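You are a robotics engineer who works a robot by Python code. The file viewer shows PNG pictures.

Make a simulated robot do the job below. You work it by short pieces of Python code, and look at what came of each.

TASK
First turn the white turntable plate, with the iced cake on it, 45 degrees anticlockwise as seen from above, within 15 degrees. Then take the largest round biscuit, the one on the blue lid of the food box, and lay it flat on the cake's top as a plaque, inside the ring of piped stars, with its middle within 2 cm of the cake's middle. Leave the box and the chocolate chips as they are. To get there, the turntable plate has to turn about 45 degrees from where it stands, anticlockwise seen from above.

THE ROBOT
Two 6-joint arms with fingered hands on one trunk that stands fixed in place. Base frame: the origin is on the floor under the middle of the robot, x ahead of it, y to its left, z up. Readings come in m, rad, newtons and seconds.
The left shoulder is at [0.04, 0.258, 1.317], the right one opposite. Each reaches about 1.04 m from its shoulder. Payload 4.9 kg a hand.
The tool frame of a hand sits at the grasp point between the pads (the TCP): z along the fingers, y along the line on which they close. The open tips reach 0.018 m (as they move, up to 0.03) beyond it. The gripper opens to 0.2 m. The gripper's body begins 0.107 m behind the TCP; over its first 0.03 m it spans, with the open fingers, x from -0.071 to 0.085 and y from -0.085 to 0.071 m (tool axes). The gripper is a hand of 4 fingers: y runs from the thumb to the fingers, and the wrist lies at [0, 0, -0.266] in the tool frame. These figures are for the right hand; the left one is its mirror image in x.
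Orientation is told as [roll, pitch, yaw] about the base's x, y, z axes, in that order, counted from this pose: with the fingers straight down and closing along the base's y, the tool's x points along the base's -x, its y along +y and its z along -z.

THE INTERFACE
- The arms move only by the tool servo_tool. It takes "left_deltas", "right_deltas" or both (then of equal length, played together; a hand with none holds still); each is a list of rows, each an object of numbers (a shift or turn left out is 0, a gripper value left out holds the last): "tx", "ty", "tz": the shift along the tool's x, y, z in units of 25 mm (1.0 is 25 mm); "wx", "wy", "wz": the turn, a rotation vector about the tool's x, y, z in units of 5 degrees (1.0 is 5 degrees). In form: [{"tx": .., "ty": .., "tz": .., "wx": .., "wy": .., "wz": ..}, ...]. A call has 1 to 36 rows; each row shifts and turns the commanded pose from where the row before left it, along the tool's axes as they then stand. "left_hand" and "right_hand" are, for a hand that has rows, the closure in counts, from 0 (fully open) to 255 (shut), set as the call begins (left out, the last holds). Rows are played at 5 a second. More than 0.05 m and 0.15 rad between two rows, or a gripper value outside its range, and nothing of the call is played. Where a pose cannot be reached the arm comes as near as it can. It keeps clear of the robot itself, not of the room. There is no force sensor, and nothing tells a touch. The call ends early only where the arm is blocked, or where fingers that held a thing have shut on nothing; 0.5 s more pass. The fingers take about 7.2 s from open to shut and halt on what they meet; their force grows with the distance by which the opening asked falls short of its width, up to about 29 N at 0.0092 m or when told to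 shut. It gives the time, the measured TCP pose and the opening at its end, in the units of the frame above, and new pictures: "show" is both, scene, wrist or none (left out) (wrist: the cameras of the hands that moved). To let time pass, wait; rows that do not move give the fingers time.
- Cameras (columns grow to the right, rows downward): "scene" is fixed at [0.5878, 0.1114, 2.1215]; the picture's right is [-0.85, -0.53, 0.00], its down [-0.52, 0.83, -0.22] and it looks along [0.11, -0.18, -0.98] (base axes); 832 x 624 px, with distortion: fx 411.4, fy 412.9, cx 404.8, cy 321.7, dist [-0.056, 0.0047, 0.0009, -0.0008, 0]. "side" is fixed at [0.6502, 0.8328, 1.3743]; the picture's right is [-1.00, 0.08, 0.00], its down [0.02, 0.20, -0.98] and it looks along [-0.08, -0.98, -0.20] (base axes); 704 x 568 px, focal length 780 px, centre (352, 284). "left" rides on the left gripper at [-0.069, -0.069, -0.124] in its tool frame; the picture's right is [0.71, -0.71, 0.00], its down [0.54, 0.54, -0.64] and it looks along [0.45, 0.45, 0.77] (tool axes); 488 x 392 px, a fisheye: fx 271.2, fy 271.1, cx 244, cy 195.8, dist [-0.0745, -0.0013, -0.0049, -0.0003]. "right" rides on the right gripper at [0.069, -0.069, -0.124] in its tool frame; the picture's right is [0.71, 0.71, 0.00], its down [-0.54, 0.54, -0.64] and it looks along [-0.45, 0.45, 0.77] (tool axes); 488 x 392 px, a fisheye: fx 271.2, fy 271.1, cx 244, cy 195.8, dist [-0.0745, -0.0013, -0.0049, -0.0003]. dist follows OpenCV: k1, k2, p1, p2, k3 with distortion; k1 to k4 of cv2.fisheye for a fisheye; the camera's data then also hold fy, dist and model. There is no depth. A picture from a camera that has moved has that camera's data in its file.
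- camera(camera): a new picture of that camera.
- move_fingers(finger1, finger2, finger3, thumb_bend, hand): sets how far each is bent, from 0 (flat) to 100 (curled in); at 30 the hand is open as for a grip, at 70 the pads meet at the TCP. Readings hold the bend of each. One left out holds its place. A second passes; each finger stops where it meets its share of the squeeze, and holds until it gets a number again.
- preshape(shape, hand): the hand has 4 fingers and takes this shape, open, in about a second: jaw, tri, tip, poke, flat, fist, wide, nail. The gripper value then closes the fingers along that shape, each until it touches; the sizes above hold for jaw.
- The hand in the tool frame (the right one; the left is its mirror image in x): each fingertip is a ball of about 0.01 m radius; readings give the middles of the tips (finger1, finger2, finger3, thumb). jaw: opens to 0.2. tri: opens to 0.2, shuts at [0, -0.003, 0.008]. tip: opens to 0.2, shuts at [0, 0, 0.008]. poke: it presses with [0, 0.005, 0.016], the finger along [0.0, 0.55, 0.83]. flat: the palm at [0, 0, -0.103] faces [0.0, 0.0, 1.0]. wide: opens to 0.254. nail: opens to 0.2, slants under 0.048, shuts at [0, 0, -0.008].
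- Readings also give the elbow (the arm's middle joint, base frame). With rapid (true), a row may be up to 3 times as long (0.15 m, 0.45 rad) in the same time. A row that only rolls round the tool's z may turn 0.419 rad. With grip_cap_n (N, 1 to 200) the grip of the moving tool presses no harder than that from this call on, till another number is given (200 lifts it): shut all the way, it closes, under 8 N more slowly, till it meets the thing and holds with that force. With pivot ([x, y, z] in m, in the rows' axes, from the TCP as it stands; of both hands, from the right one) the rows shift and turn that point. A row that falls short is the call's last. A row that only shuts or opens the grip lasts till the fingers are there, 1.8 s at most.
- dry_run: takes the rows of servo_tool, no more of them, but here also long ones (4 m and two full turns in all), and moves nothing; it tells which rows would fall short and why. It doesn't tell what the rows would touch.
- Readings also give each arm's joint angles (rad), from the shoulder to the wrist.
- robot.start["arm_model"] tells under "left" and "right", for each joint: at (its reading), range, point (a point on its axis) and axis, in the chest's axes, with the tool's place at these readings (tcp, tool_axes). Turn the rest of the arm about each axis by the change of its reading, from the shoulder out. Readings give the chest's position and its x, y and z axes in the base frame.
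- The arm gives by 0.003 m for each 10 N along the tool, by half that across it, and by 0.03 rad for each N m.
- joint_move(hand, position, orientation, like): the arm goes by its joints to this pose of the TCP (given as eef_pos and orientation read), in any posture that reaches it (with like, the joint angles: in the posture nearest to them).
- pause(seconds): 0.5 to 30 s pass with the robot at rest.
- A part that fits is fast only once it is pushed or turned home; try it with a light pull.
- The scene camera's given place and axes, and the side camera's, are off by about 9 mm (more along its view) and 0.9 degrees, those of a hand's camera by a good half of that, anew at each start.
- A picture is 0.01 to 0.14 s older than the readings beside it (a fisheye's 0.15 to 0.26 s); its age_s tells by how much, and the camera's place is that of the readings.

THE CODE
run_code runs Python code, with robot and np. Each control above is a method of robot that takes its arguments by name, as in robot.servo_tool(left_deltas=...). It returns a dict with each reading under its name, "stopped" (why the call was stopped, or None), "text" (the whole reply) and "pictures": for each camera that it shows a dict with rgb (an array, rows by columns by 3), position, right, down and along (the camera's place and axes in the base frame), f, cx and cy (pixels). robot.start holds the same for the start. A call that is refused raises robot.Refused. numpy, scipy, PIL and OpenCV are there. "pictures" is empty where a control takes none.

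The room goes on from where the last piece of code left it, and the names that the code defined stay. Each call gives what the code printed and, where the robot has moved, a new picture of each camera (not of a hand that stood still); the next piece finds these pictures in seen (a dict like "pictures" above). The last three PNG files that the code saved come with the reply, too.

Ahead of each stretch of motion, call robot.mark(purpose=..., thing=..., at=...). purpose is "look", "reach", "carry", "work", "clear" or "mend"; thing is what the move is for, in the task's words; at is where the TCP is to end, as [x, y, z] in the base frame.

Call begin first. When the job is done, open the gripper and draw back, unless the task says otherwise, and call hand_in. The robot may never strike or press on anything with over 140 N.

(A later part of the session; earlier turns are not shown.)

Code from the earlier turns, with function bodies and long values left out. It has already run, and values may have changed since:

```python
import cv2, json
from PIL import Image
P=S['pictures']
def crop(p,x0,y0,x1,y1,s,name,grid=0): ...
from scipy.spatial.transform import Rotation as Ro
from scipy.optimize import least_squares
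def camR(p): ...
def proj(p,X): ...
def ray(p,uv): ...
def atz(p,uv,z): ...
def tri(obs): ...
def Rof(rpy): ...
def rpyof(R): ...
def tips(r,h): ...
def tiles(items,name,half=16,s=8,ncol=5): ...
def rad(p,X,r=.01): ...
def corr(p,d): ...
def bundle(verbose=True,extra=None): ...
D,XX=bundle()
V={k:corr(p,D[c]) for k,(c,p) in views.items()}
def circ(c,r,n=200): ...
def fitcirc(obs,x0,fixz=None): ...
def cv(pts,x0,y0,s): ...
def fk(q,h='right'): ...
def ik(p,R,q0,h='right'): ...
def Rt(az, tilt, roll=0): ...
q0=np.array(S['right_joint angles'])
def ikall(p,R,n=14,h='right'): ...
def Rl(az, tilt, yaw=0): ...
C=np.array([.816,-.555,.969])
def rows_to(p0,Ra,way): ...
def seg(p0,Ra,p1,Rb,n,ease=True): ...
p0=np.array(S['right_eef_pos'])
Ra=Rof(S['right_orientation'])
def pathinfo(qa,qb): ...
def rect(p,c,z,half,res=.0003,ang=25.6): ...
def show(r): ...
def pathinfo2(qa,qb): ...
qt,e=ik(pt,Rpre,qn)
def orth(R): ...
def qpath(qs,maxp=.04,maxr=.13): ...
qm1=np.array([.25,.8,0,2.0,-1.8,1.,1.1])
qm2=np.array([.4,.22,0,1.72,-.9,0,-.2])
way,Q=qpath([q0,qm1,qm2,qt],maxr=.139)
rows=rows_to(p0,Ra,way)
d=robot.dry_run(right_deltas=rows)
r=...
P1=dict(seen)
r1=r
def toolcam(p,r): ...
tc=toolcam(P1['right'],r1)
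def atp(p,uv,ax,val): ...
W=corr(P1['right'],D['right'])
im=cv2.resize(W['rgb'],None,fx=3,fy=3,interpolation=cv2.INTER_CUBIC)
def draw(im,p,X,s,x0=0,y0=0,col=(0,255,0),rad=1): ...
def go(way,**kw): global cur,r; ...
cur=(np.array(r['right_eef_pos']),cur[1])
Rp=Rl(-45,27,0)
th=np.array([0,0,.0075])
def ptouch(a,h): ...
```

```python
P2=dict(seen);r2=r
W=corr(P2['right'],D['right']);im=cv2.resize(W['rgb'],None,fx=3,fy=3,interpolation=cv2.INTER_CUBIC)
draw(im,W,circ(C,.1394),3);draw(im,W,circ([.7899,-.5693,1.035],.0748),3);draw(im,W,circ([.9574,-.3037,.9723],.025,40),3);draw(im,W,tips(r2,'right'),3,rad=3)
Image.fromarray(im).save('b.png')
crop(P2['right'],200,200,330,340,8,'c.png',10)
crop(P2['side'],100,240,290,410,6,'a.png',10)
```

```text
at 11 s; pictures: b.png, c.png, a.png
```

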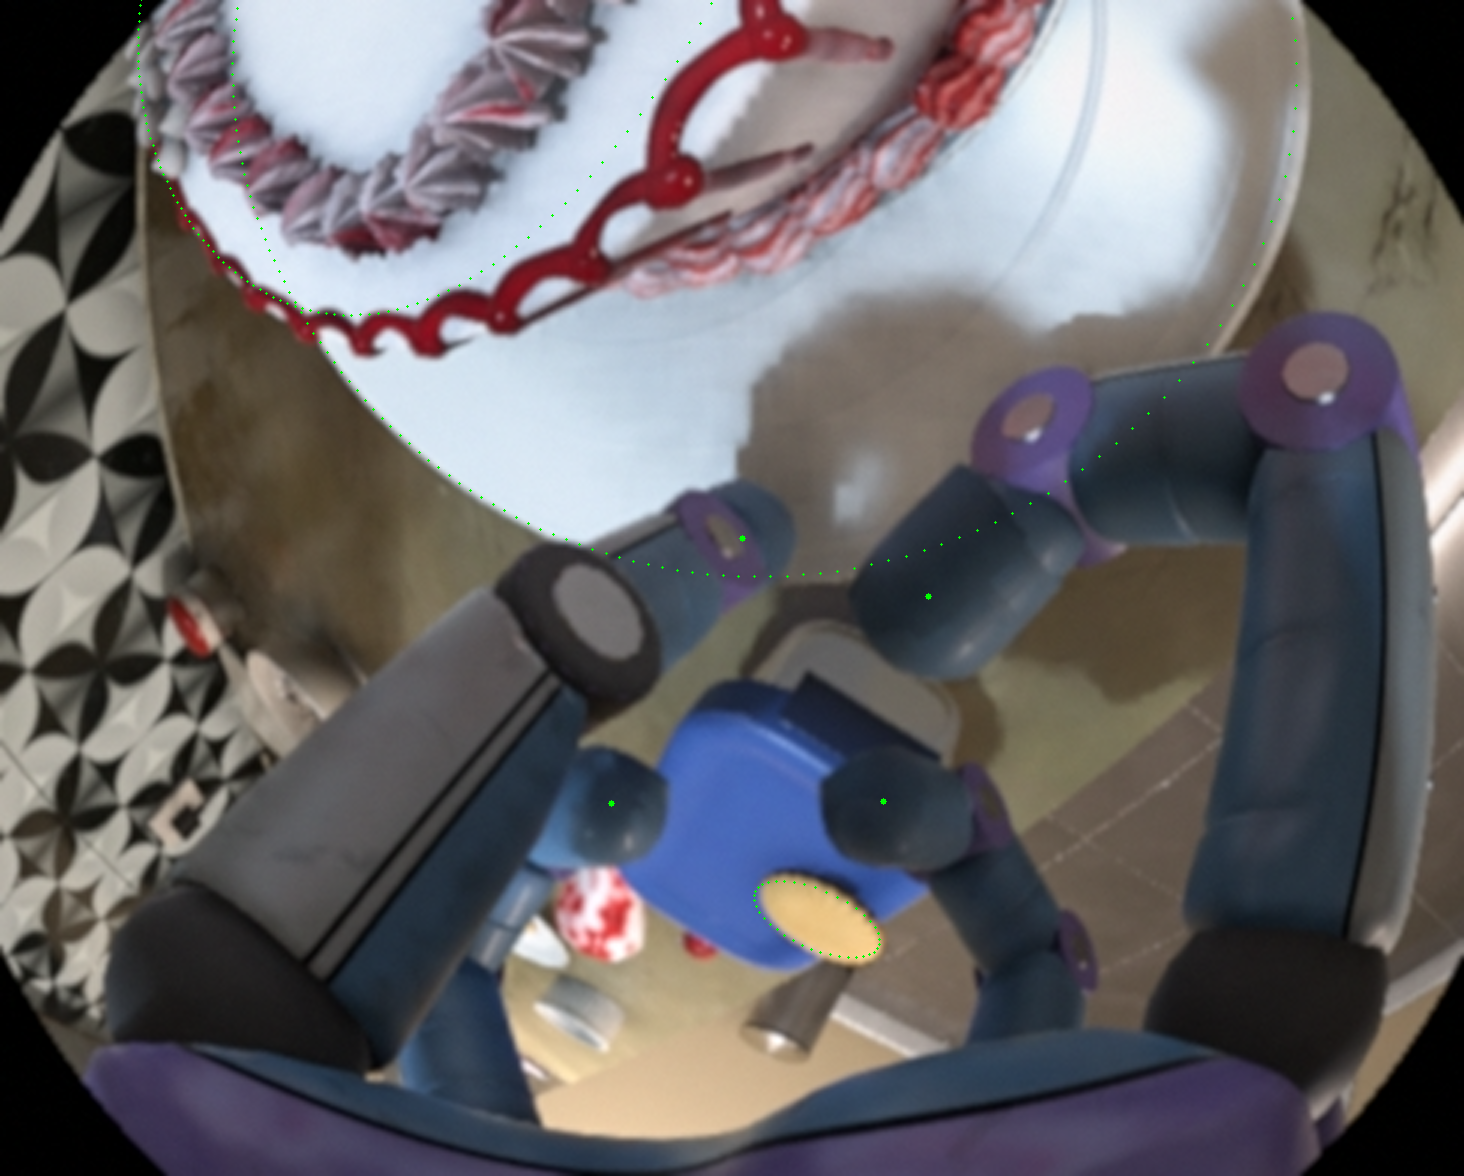

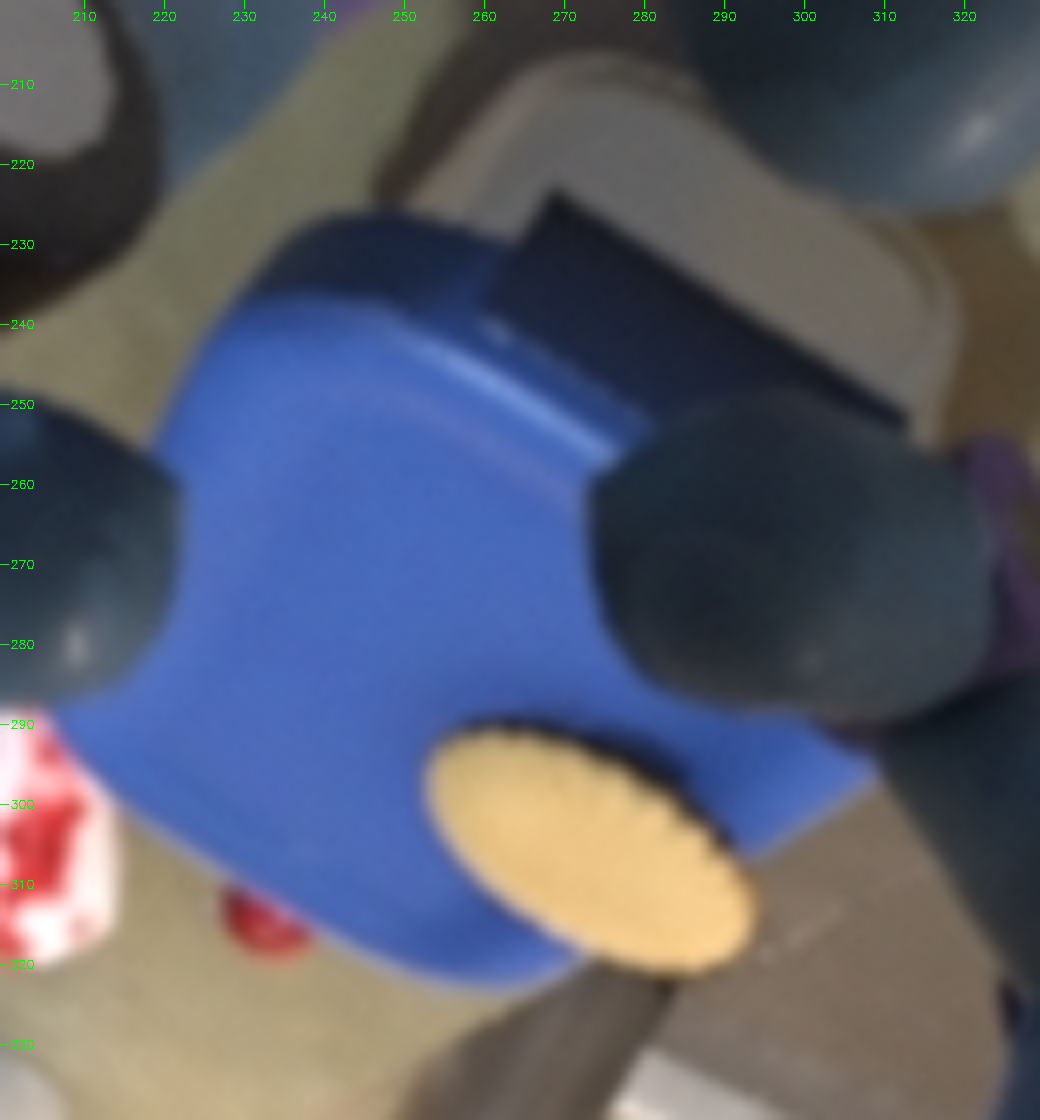

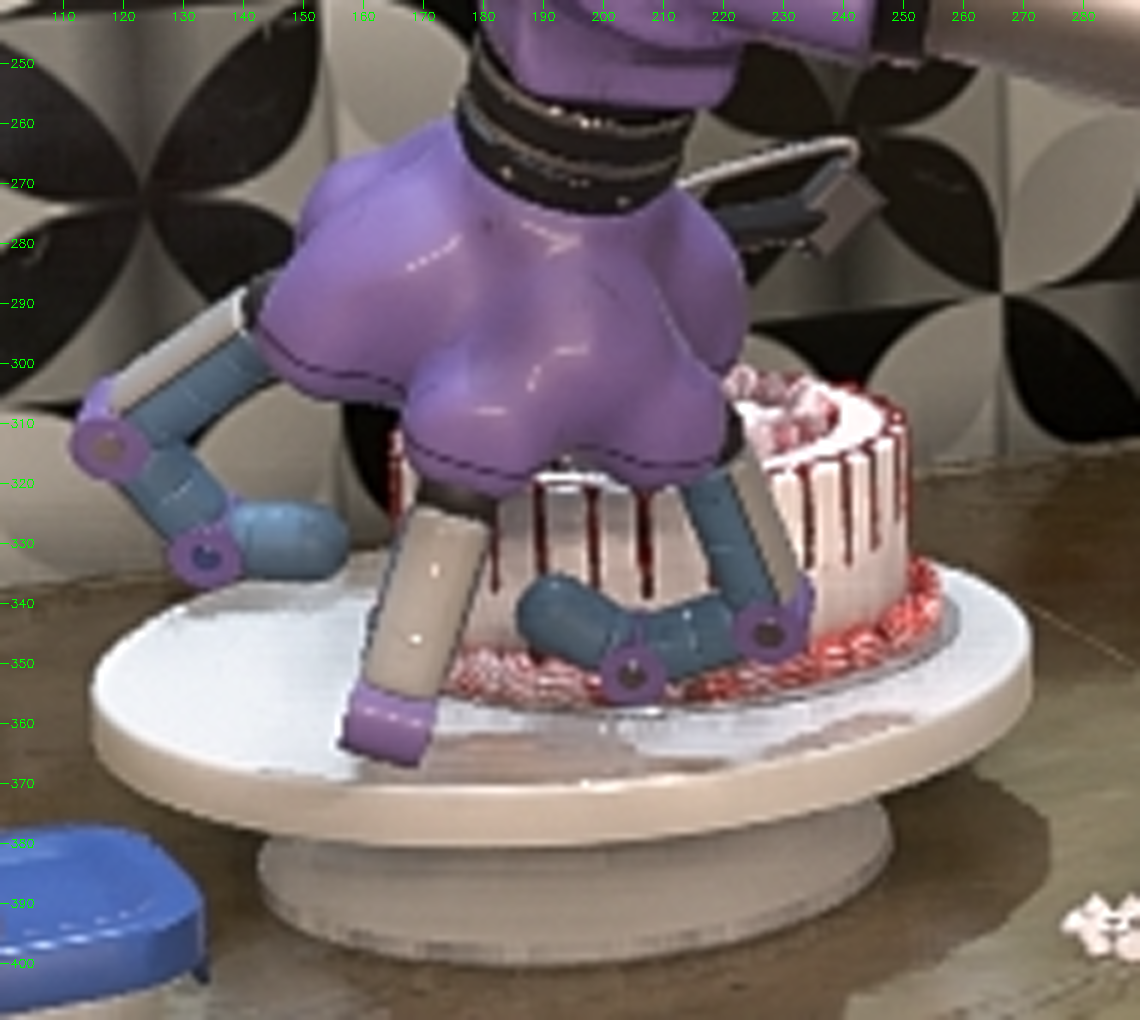

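```python
for h,n in [(.0,3),(-.002,1)]:
    go(seg(cur[0],cur[1],ptouch(72,h),Rp,n));show(r);print(h,(np.array(r['right_eef_pos'])-cur[0]).round(4),tips(r,'right')[3].round(4))
    if tips(r,'right')[3][2]-(.979+h)>.002: break
```

```text
None 12.1 [0.8507, -0.44, 0.9888] [-0.35, -0.329, 0.058] w 0.0004 [75.0, 75.0, 75.0, 81.0] 
 [[0.0349, -0.0002, -0.0393], [0.0007, 0.0348, -0.0387], [-0.0337, 0.0004, -0.0395], [-0.0006, 0.0, 0.0073]] [1.035, 0.143, 0.0, 0.784, 0.318, -1.742, -1.157]
0.0 [ 0.0003 -0.0006  0.0031] [ 0.8536 -0.4423  0.9825]
at 12 s; pictures: scene, right, side
```

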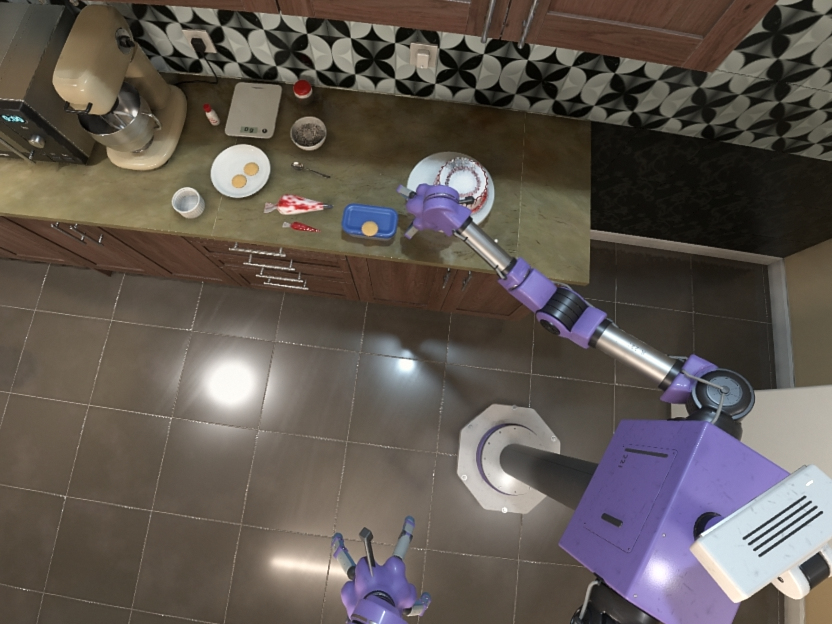

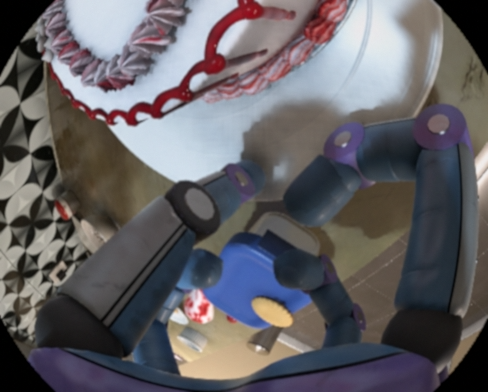

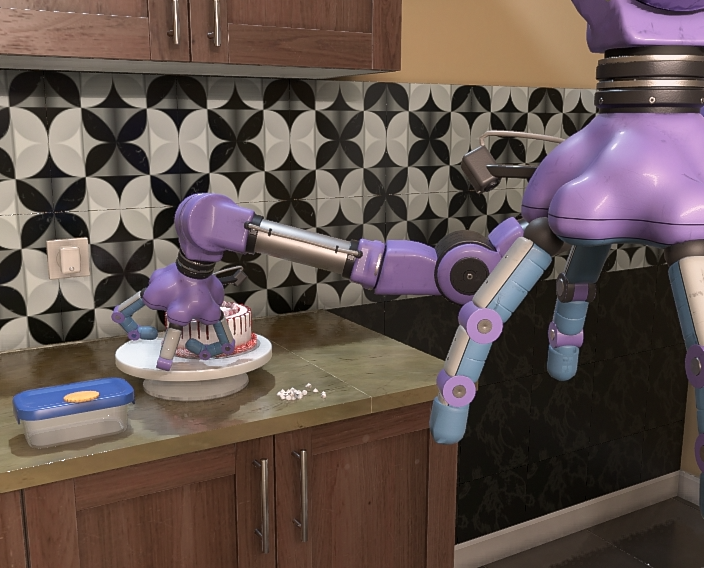

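```python
P3=dict(seen);r3=r
robot.mark(purpose='work',thing='white turntable plate',at=ptouch(118,.003).tolist())
n=16;s=.5-.5*np.cos(np.pi*np.arange(1,n+1)/n)
go([(ptouch(72+46*k,0.0),Rp) for k in s]);show(r);print((np.array(r['right_eef_pos'])-cur[0]).round(4),tips(r,'right')[3].round(4))
```

```text
None 15.6 [0.7587, -0.4489, 0.9883] [-0.35, -0.332, 0.058] w 0.0004 [75.0, 75.0, 75.0, 81.0] 
 [[0.0349, -0.0002, -0.0393], [0.0007, 0.0348, -0.0387], [-0.0337, 0.0004, -0.0395], [0.0002, -0.0008, 0.0076]] [0.728, 0.209, 0.0, 1.326, 0.565, -2.075, -1.019]
[ 0.001  -0.0014  0.0026] [ 0.7609 -0.4521  0.9817]
at 16 s; pictures: scene, right, side
```

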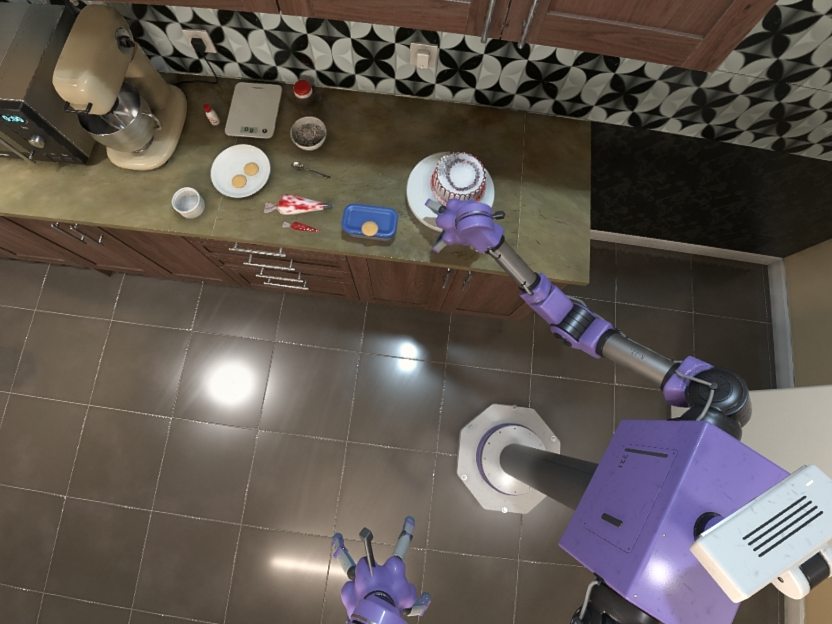

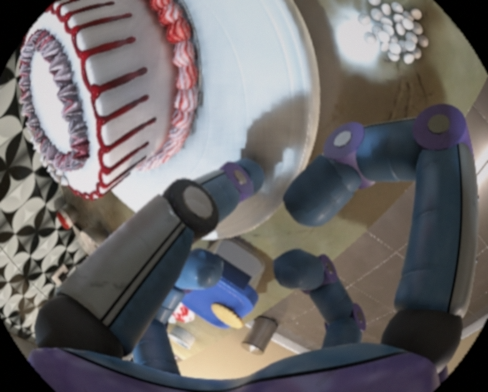

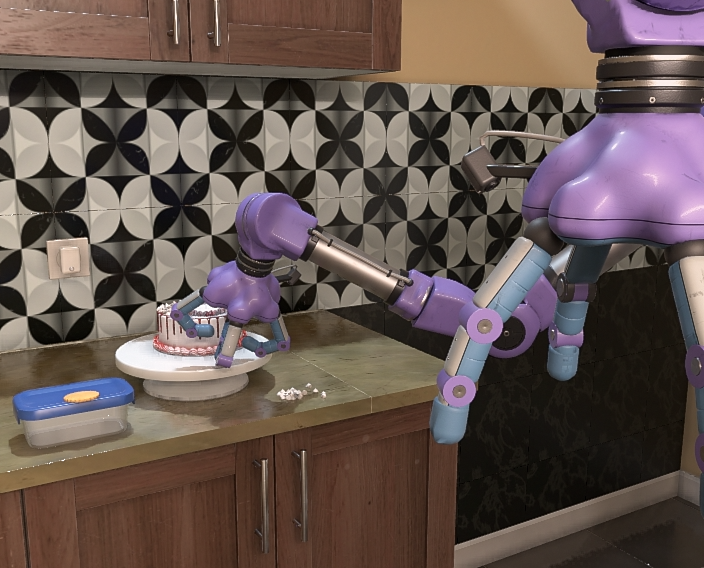

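```python
P4=dict(seen);r4=r
A=rect(V['sc'],C,1.038,.14,.0004);B=rect(corr(P4['scene'],D['scene']),C,1.038,.14,.0004)
Image.fromarray(np.hstack([A,B])).save('a.png')
# rotation of the cake top, free translation
best=[]
e1=np.array([-np.cos(np.radians(25.6)),-np.sin(np.radians(25.6))]);e2=np.array([-np.sin(np.radians(25.6)),np.cos(np.radians(25.6))])
c0=np.array([.788,-.56])-C[:2];cx,cy=350+c0@e1/.0004,350+c0@e2/.0004
mask=np.zeros((380,380),np.uint8);cv2.circle(mask,(190,190),185,255,-1)
for a in range(0,91,1):
    M=cv2.getRotationMatrix2D((cx,cy),a,1);M[:,2]+=[190-cx,190-cy]
    T=cv2.warpAffine(A,M,(380,380));m=cv2.matchTemplate(B,T,cv2.TM_SQDIFF,mask=mask);v,_,loc,_=cv2.minMaxLoc(m)
    best.append((round(v/1e6,1),a,(C[:2]+(loc[0]+190-350)*.0004*e1+(loc[1]+190-350)*.0004*e2).round(4).tolist()))
print(sorted(best)[:6])
crop(P3['right'],225,270,325,345,12,'c.png',10)
ims=[rect(corr(p['right'],D['right']),(.9574,-.3037),.974,.06,.00025) for p in [P2,P3,P4]]
ims2=[rect(V[k],(.9574,-.3037),.974,.06,.00025) for k in ['sc','sd','r0']]
Image.fromarray(np.vstack([np.hstack(ims),np.hstack(ims2)])).save('b.png')
```

```text
[(288.4, 48, [0.8018, -0.5782]), (290.5, 49, [0.8017, -0.5778]), (301.4, 47, [0.8018, -0.5782]), (305.3, 50, [0.802, -0.5777]), (325.2, 46, [0.8015, -0.5784]), (331.4, 51, [0.802, -0.5777])]
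at 16 s; pictures: a.png, c.png, b.png
```

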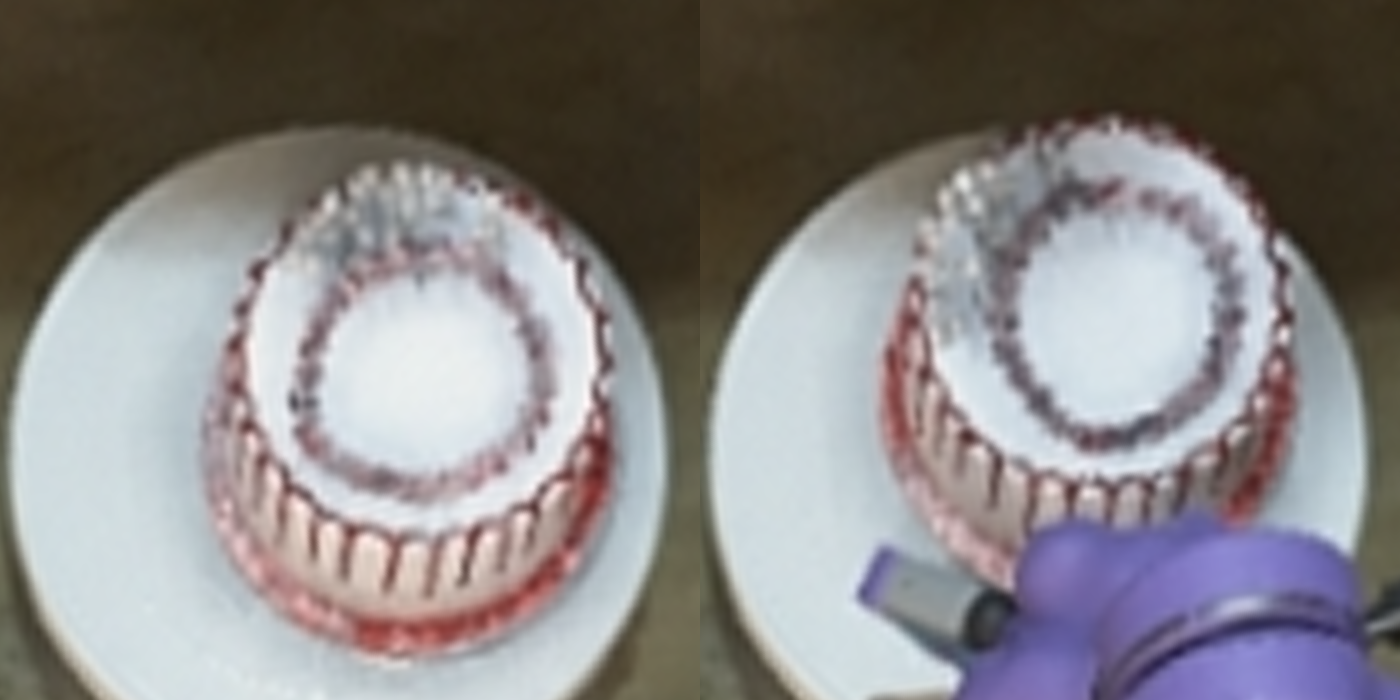

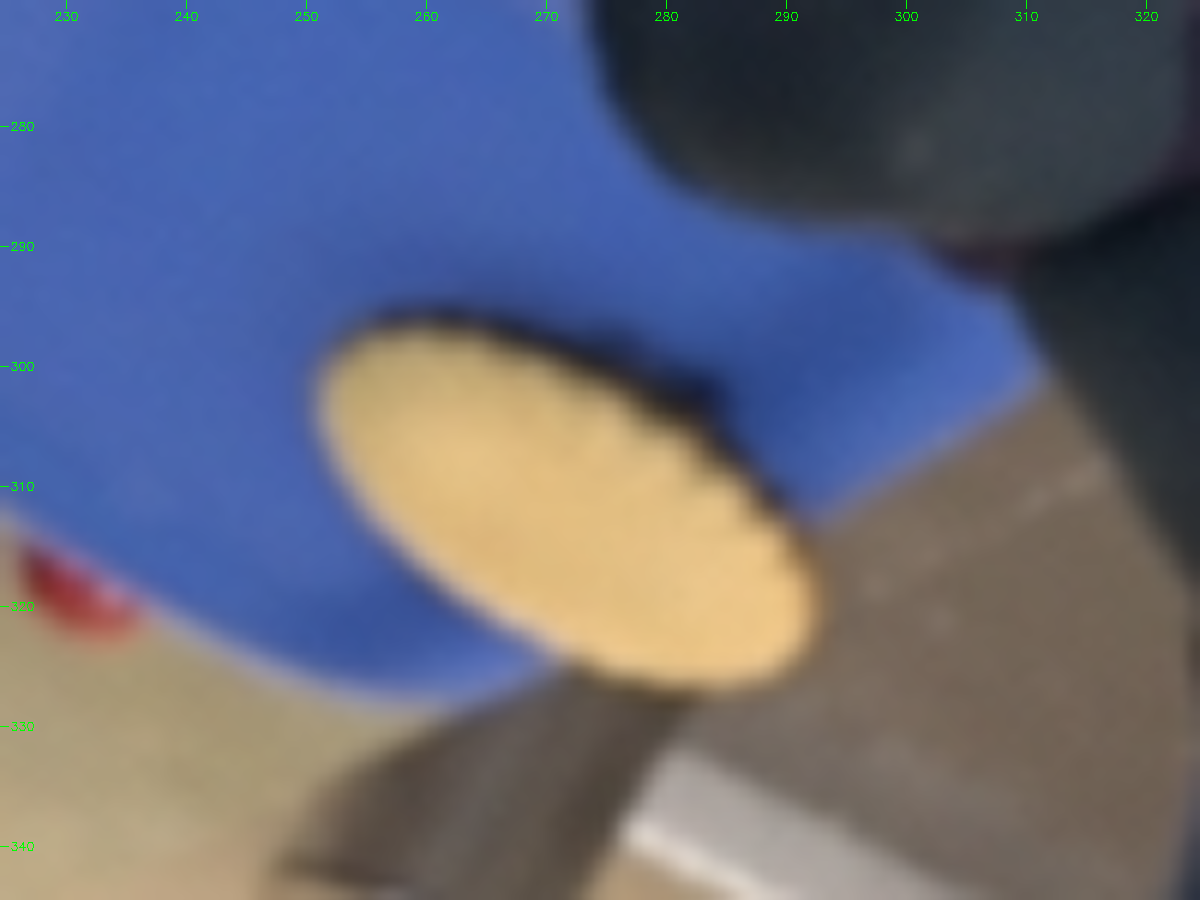

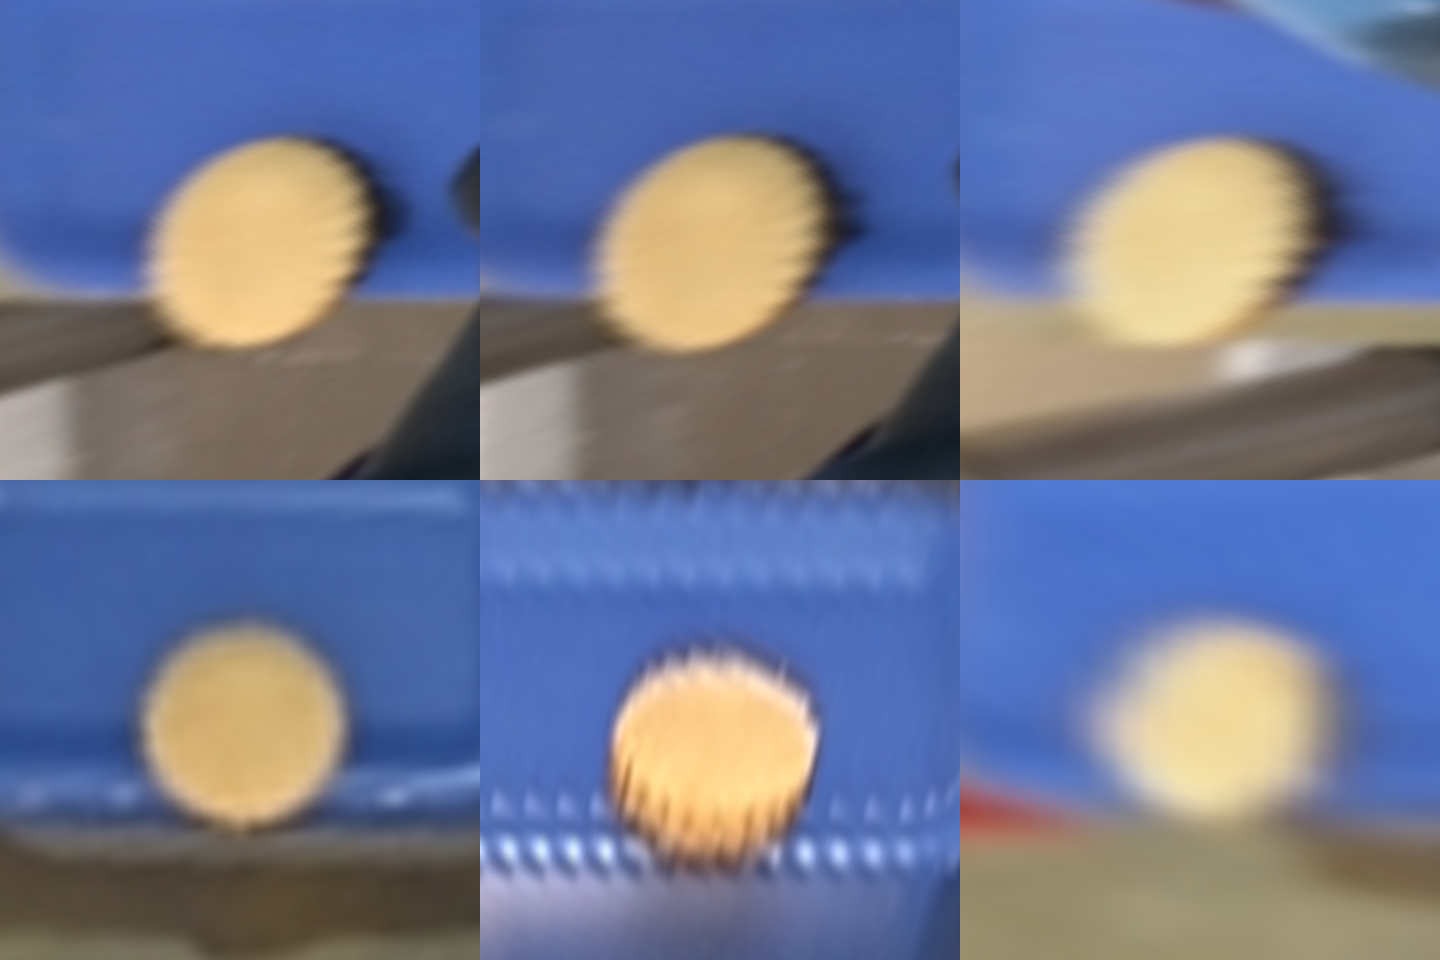

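```python
def gam(p,g=.55): return (255*(p['rgb']/255.)**g).astype(np.uint8)
crop(gam(P4['right']),170,120,380,300,7,'a.png',10)
crop(gam(P['left']),60,45,160,145,7,'t1.png',10);crop(gam(P['left']),360,45,460,145,7,'t2.png',10)
crop(gam(P['side']),420,385,490,455,10,'t3.png',10);crop(gam(P['left']),310,235,380,305,10,'t4.png',10)
L=lambda n:np.array(Image.open(n))
Image.fromarray(np.vstack([np.hstack([L('t1.png'),L('t2.png')]),np.hstack([L('t3.png'),L('t4.png')])])).save('b.png')
def bsil(p,c,s=6,half=34):
    x0,y0=int(c[0])-half,int(c[1])-half
    im=cv2.resize(p['rgb'][y0:y0+2*half,x0:x0+2*half],None,fx=s,fy=s,interpolation=cv2.INTER_CUBIC).astype(float)
    R=im[...,0];m=((R>(.5*R[half*s,half*s]+45))&(R-im[...,2]>0)).astype(np.uint8)
    m=cv2.morphologyEx(m,cv2.MORPH_OPEN,np.ones((7,7),np.uint8))
    n,l=cv2.connectedComponents(m);m=(l==l[half*s,half*s]).astype(np.uint8)
    k=max(cv2.findContours(m,cv2.RETR_EXTERNAL,cv2.CHAIN_APPROX_NONE)[0],key=len)[:,0]
    return (k+.5)/s-.5+[x0,y0]
dirs=np.array([[np.cos(a),np.sin(a)] for a in np.linspace(0,2*np.pi,24,endpoint=False)])
def cyl(x):
    R=Ro.from_rotvec([x[3],x[4],0]).as_matrix()
    return np.r_[circ([0,0,x[6]/2],x[5],90),circ([0,0,-x[6]/2],x[5],90)]@R.T+x[:3]
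def fitb(vs,x0,sh=1.):
    sil=[(bsil(v,proj(v,x0[:3])[0])@dirs.T).max(0) for v in vs]
    def res(x):
        o=[]
        for i,(v,s) in enumerate(zip(vs,sil)):
            d=x[7+2*i:9+2*i];o+=list((((proj(v,cyl(x))+d)@dirs.T).max(0)-s)/.5)+list(d/sh)
        return o
    o=least_squares(res,np.r_[x0,np.zeros(2*len(vs))],x_scale=np.r_[[.001]*3,.02,.02,.001,.001,np.ones(2*len(vs))],loss='soft_l1')
    print(o.x[:7].round(4),'tilt',np.degrees(np.hypot(*o.x[3:5])).round(1),'shifts',o.x[7:].round(1),'rms',np.sqrt((o.fun.reshape(len(vs),-1)[:,:24]**2).mean(1)).round(2)*.5)
    return o.x[:7]
bx=fitb([V['sc'],V['sd'],corr(P2['right'],D['right']),corr(P3['right'],D['right'])],np.array([.9574,-.3037,.971,.1,.05,.025,.005]))
crop(gam(P4['right']),170,120,380,300,7,'a.png',10)
Image.open('b.png').save('b.png')
```

```text
[ 0.9575 -0.302   0.9727  0.0721  0.0511  0.0246  0.0022] tilt 5.1 shifts [ 0.5  0.   0.1  0.4  1.  -0.6 -1.3  1.3] rms [0.175 0.345 0.24  0.215]
at 16 s; pictures: t4.png, a.png, b.png
```

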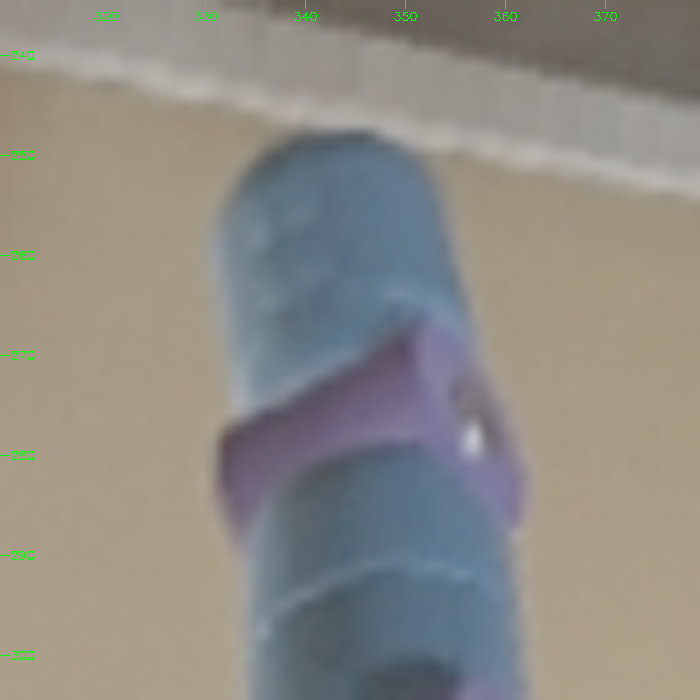

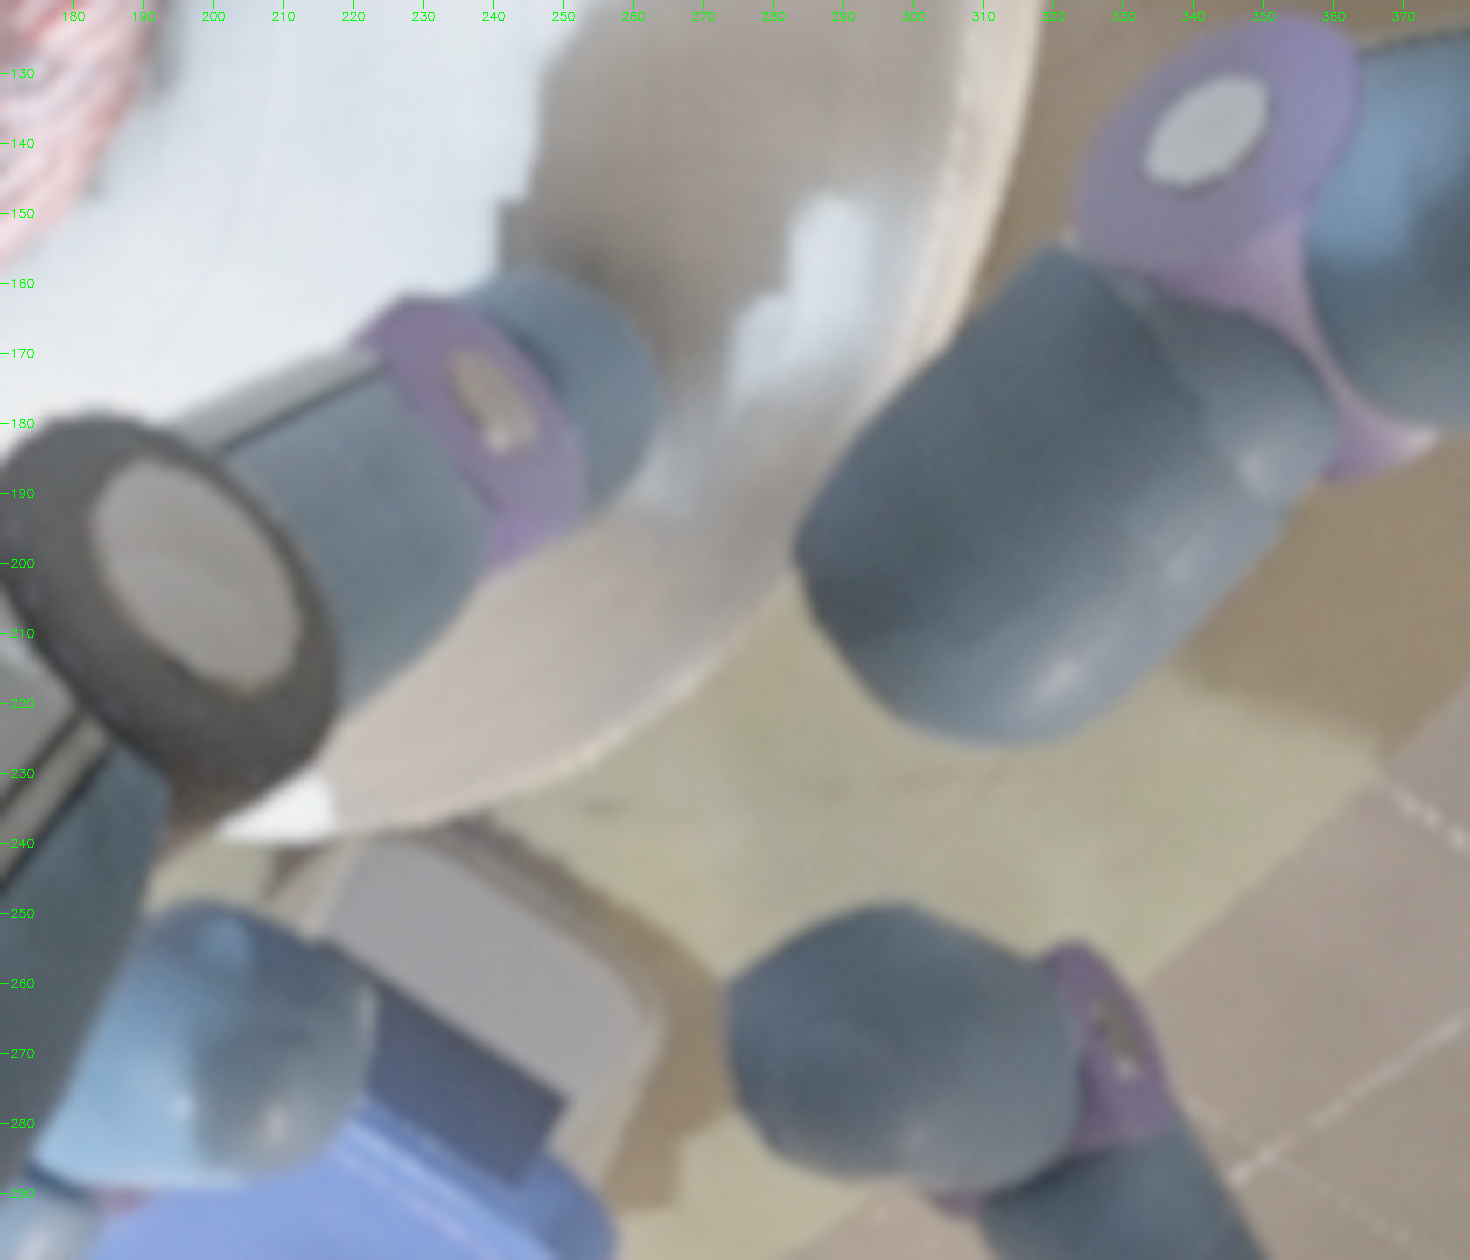

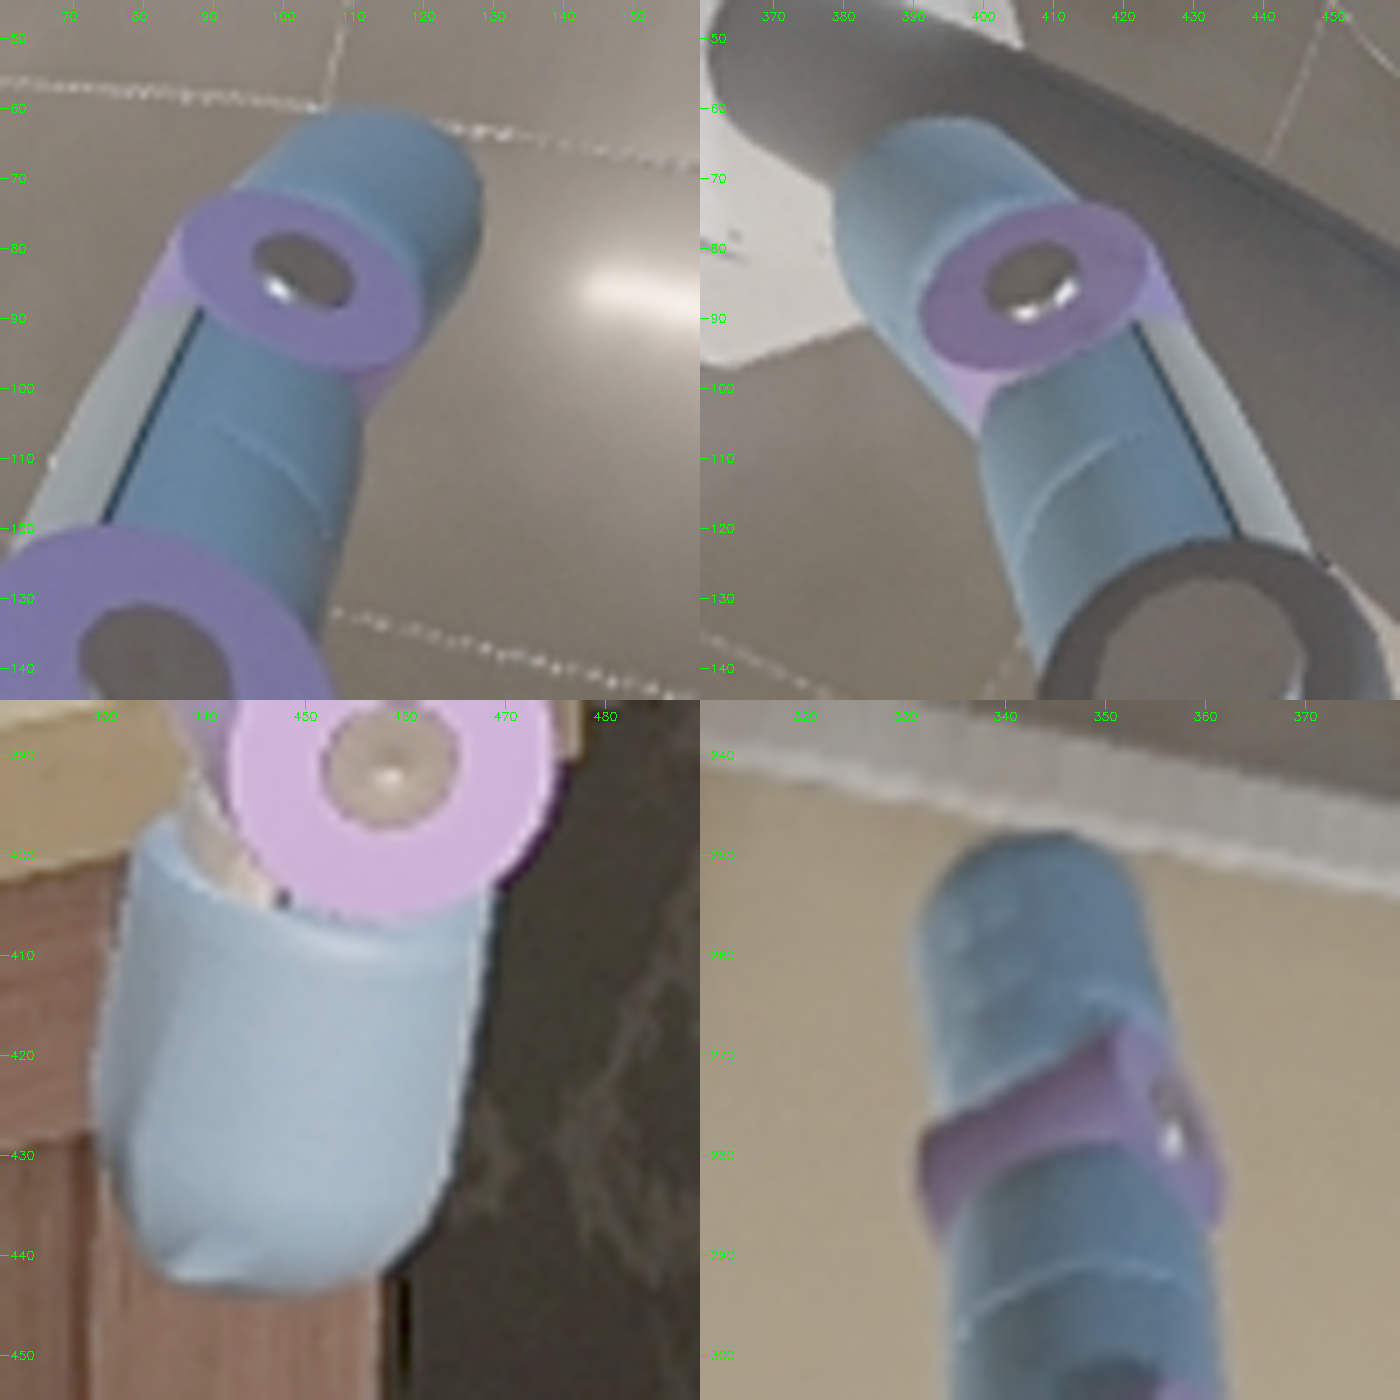

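```python
Dsave=D['right'].copy();D['right']=np.zeros(6);tc0=toolcam(P4['right'],r4);D['right']=Dsave
print({k:np.round(tc0[k],4) for k in ['position','right','down','along']})
o1=cv([(850,680),(900,718),(960,740),(1020,745),(1080,727),(1130,685)],170,120,7)
o2=cv([(735,1075),(765,1135),(815,1168),(870,1180)],170,120,7)
o3=cv([(368,1080),(340,1135),(290,1175),(240,1188)],170,120,7)
nl=cv([(793,550),(725,990),(368,978)],170,120,7)
def res(x):
    c=corr(tc0,D['right']);r=[]
    for o,u in [(o1,(1,0)),(o2,(0,1)),(o3,(-1,0))]:
        X=np.array([u[0]*x[0]+x[6],u[1]*x[0]+x[7],x[1]])
        for uv in o: r.append(np.linalg.norm(np.cross(X-c['position'],ray(c,uv)))-x[2])
    for uv,X in zip(nl,[(x[3],-x[5],x[4]),(-x[5],x[3],x[4]),(-x[3],x[5],x[4])]):
        r+=list(np.cross(np.array(X)+[x[6],x[7],0]-c['position'],ray(c,uv)))
    r+=[(x[2]-.0102),x[6]*.3,x[7]*.3]
    return np.array(r)*1000
o=least_squares(res,[.034,-.039,.01,.025,-.035,.004,0,0]);print(o.x.round(4),o.fun.round(2))
crop(P['side'],50,380,115,412,20,'a.png',5)
ims=[rect(corr(p['right'],D['right']),(.96,-.33),.972,.1,.0003) for p in [P1,P2]]
Image.fromarray(np.hstack(ims)).save('b.png')
```

```text
{'position': array([ 0.0681, -0.0692, -0.1238]), 'right': array([0.7078, 0.7065, 0.0017]), 'down': array([-0.5411,  0.5436, -0.6418]), 'along': array([-0.4543,  0.4533,  0.7669])}
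[ 0.034  -0.0409  0.0105  0.0243 -0.0368  0.0056 -0.0003 -0.0011] [ 0.03 -0.19 -0.21  0.05  0.19  0.11  0.17 -0.02 -0.37 -0.38  0.19  0.13  0.26  0.35 -0.06  0.04 -0.06 -0.09 -0.47  0.44  0.44  0.13  0.36  0.32 -0.08 -0.32]
at 16 s; pictures: a.png, b.png
```

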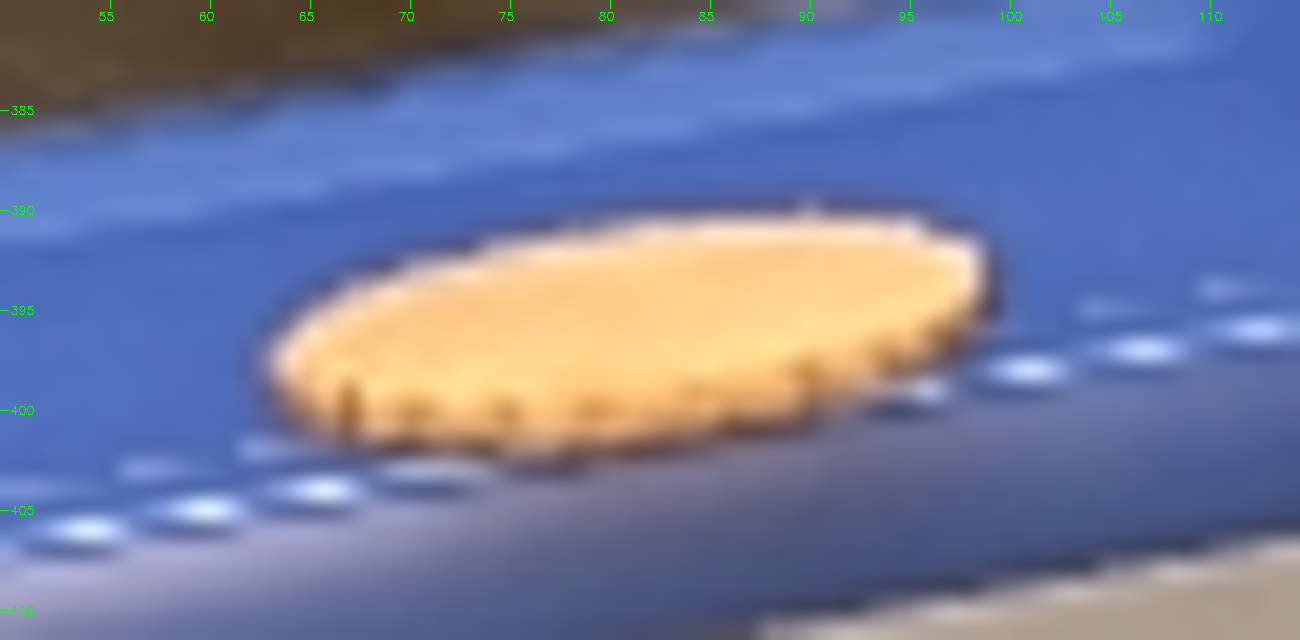

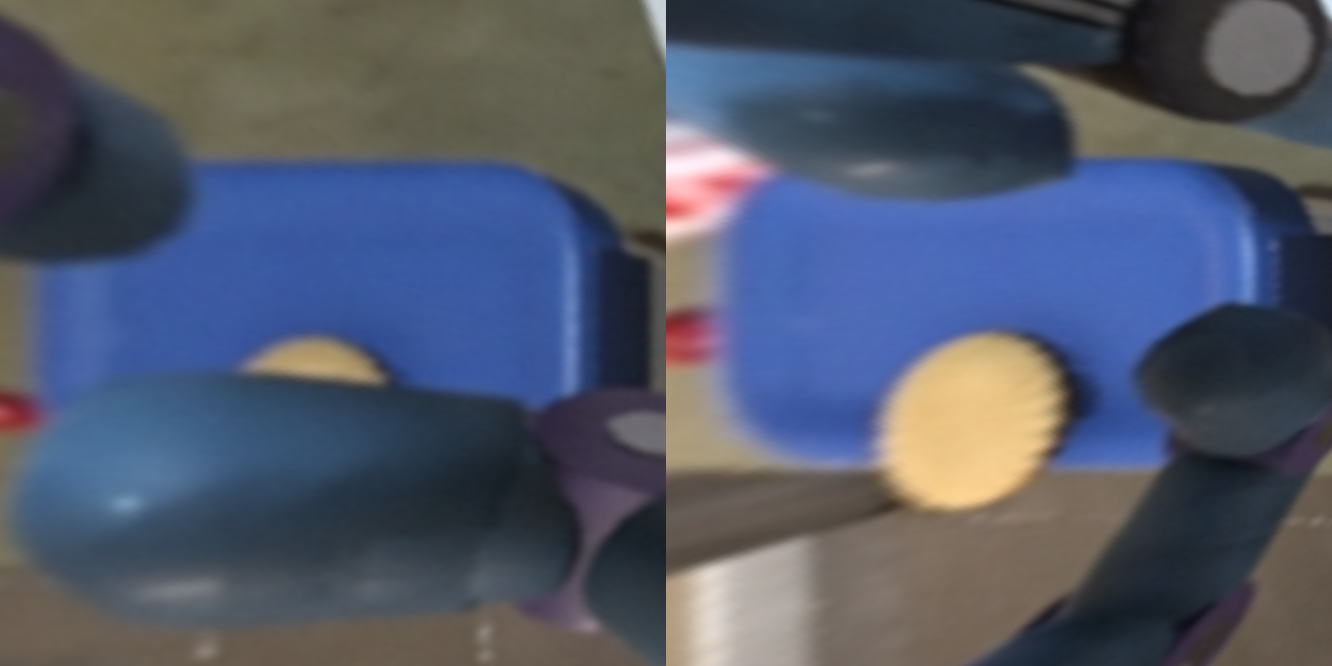

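```python
def bez(ctrl,Ra,Rb,n,r0=0.,r1=1.):
    from math import comb
    ctrl=np.array(ctrl);m=len(ctrl)-1;w=Ro.from_matrix(Ra.T@Rb).as_rotvec();out=[]
    for i in range(1,n+1):
        u=i/n;s=.5-.5*np.cos(np.pi*u);k=np.clip((u-r0)/(r1-r0),0,1);k=.5-.5*np.cos(np.pi*k)
        out.append((sum(comb(m,j)*s**j*(1-s)**(m-j)*ctrl[j] for j in range(m+1)),Ra@Ro.from_rotvec(w*k).as_matrix()))
    return out
Rg=Rt(-5,45,45)
mid=np.array([.0283,-.0283,.008])
ph=np.array([.952,-.3015,1.012])-Rg@mid
pg=np.array([.9575,-.302,.978])-Rg@mid
for p in [ph,pg]: print(ik(p,Rg,r['right_joint angles']))
way=bez([cur[0],cur[0]+[0,0,.05],cur[0]+[0,.02,.09],ph+[-.06,0,.05],ph],cur[1],Rg,17,.15,1)
print(np.array([w[0] for w in way]).round(3))
d=robot.dry_run(right_deltas=rows_to(*cur,way));print(d['text'])
if 'every row is in reach' in d['text']:
    robot.mark(purpose='reach',thing='largest round biscuit',at=pg.tolist())
    go(way,grip_cap_n=3);show(r);print(np.array(r['right_eef_pos'])-cur[0])
    r=robot.move_fingers(finger1=51,thumb_bend=51,hand='right');show(r);print(tips(r,'right').round(4))
```

```text
(array([ 1.12979398,  0.04073044,  0.        ,  0.63951828,  0.28724159, -1.15572438, -0.40660411]), np.float64(2.6368257090509638e-11))
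(array([ 1.15233105,  0.04007322,  0.        ,  0.51167294,  0.24388578, -1.02864138, -0.44248128]), np.float64(1.1965469543929358e-08))
[[ 0.758 -0.448  0.987]
 [ 0.758 -0.447  0.992]
 [ 0.758 -0.447  1.   ]
 [ 0.759 -0.445  1.011]
 [ 0.762 -0.441  1.023]
 [ 0.769 -0.433  1.035]
 [ 0.781 -0.421  1.048]
 [ 0.799 -0.405  1.059]
 [ 0.823 -0.385  1.067]
 [ 0.852 -0.363  1.072]
 [ 0.883 -0.343  1.073]
 [ 0.911 -0.326  1.071]
 [ 0.935 -0.314  1.065]
 [ 0.954 -0.307  1.059]
 [ 0.966 -0.304  1.052]
 [ 0.972 -0.304  1.048]
 [ 0.975 -0.303  1.046]]
every row is in reach
right fingertips at the last pose, as now bent (base frame): [[0.933, -0.276, 1.056], [0.968, -0.279, 1.091], [0.963, -0.327, 1.09], [0.981, -0.305, 1.04]]
None 19.4 [0.9753, -0.3036, 1.0463] [0.618, -0.524, -1.04] w 0.0004 [75.0, 75.0, 75.0, 78.0] 
 [[0.0349, -0.0002, -0.0393], [0.0007, 0.0348, -0.0387], [-0.0337, 0.0004, -0.0395], [0.0004, 0.0003, 0.0075]] [1.133, 0.042, 0.0, 0.637, 0.29, -1.154, -0.41]
[ 0.00074302 -0.00012652  0.00034315]
None 20.7 [0.9751, -0.3039, 1.0462] [0.614, -0.525, -1.039] w 0.0422 [75.0, 75.0, 75.0, 77.0] 
 [[0.0312, 0.0, -0.0361], [0.0007, 0.0348, -0.0387], [-0.0337, 0.0004, -0.0395], [-0.0004, -0.0061, 0.0115]] [1.129, 0.042, 0.0, 0.641, 0.29, -1.154, -0.412]
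[[ 0.936  -0.2784  1.0561]
 [ 0.967  -0.2779  1.0906]
 [ 0.9623 -0.3264  1.0912]
 [ 0.98   -0.3089  1.0352]]
at 21 s; pictures: scene, right, side
```

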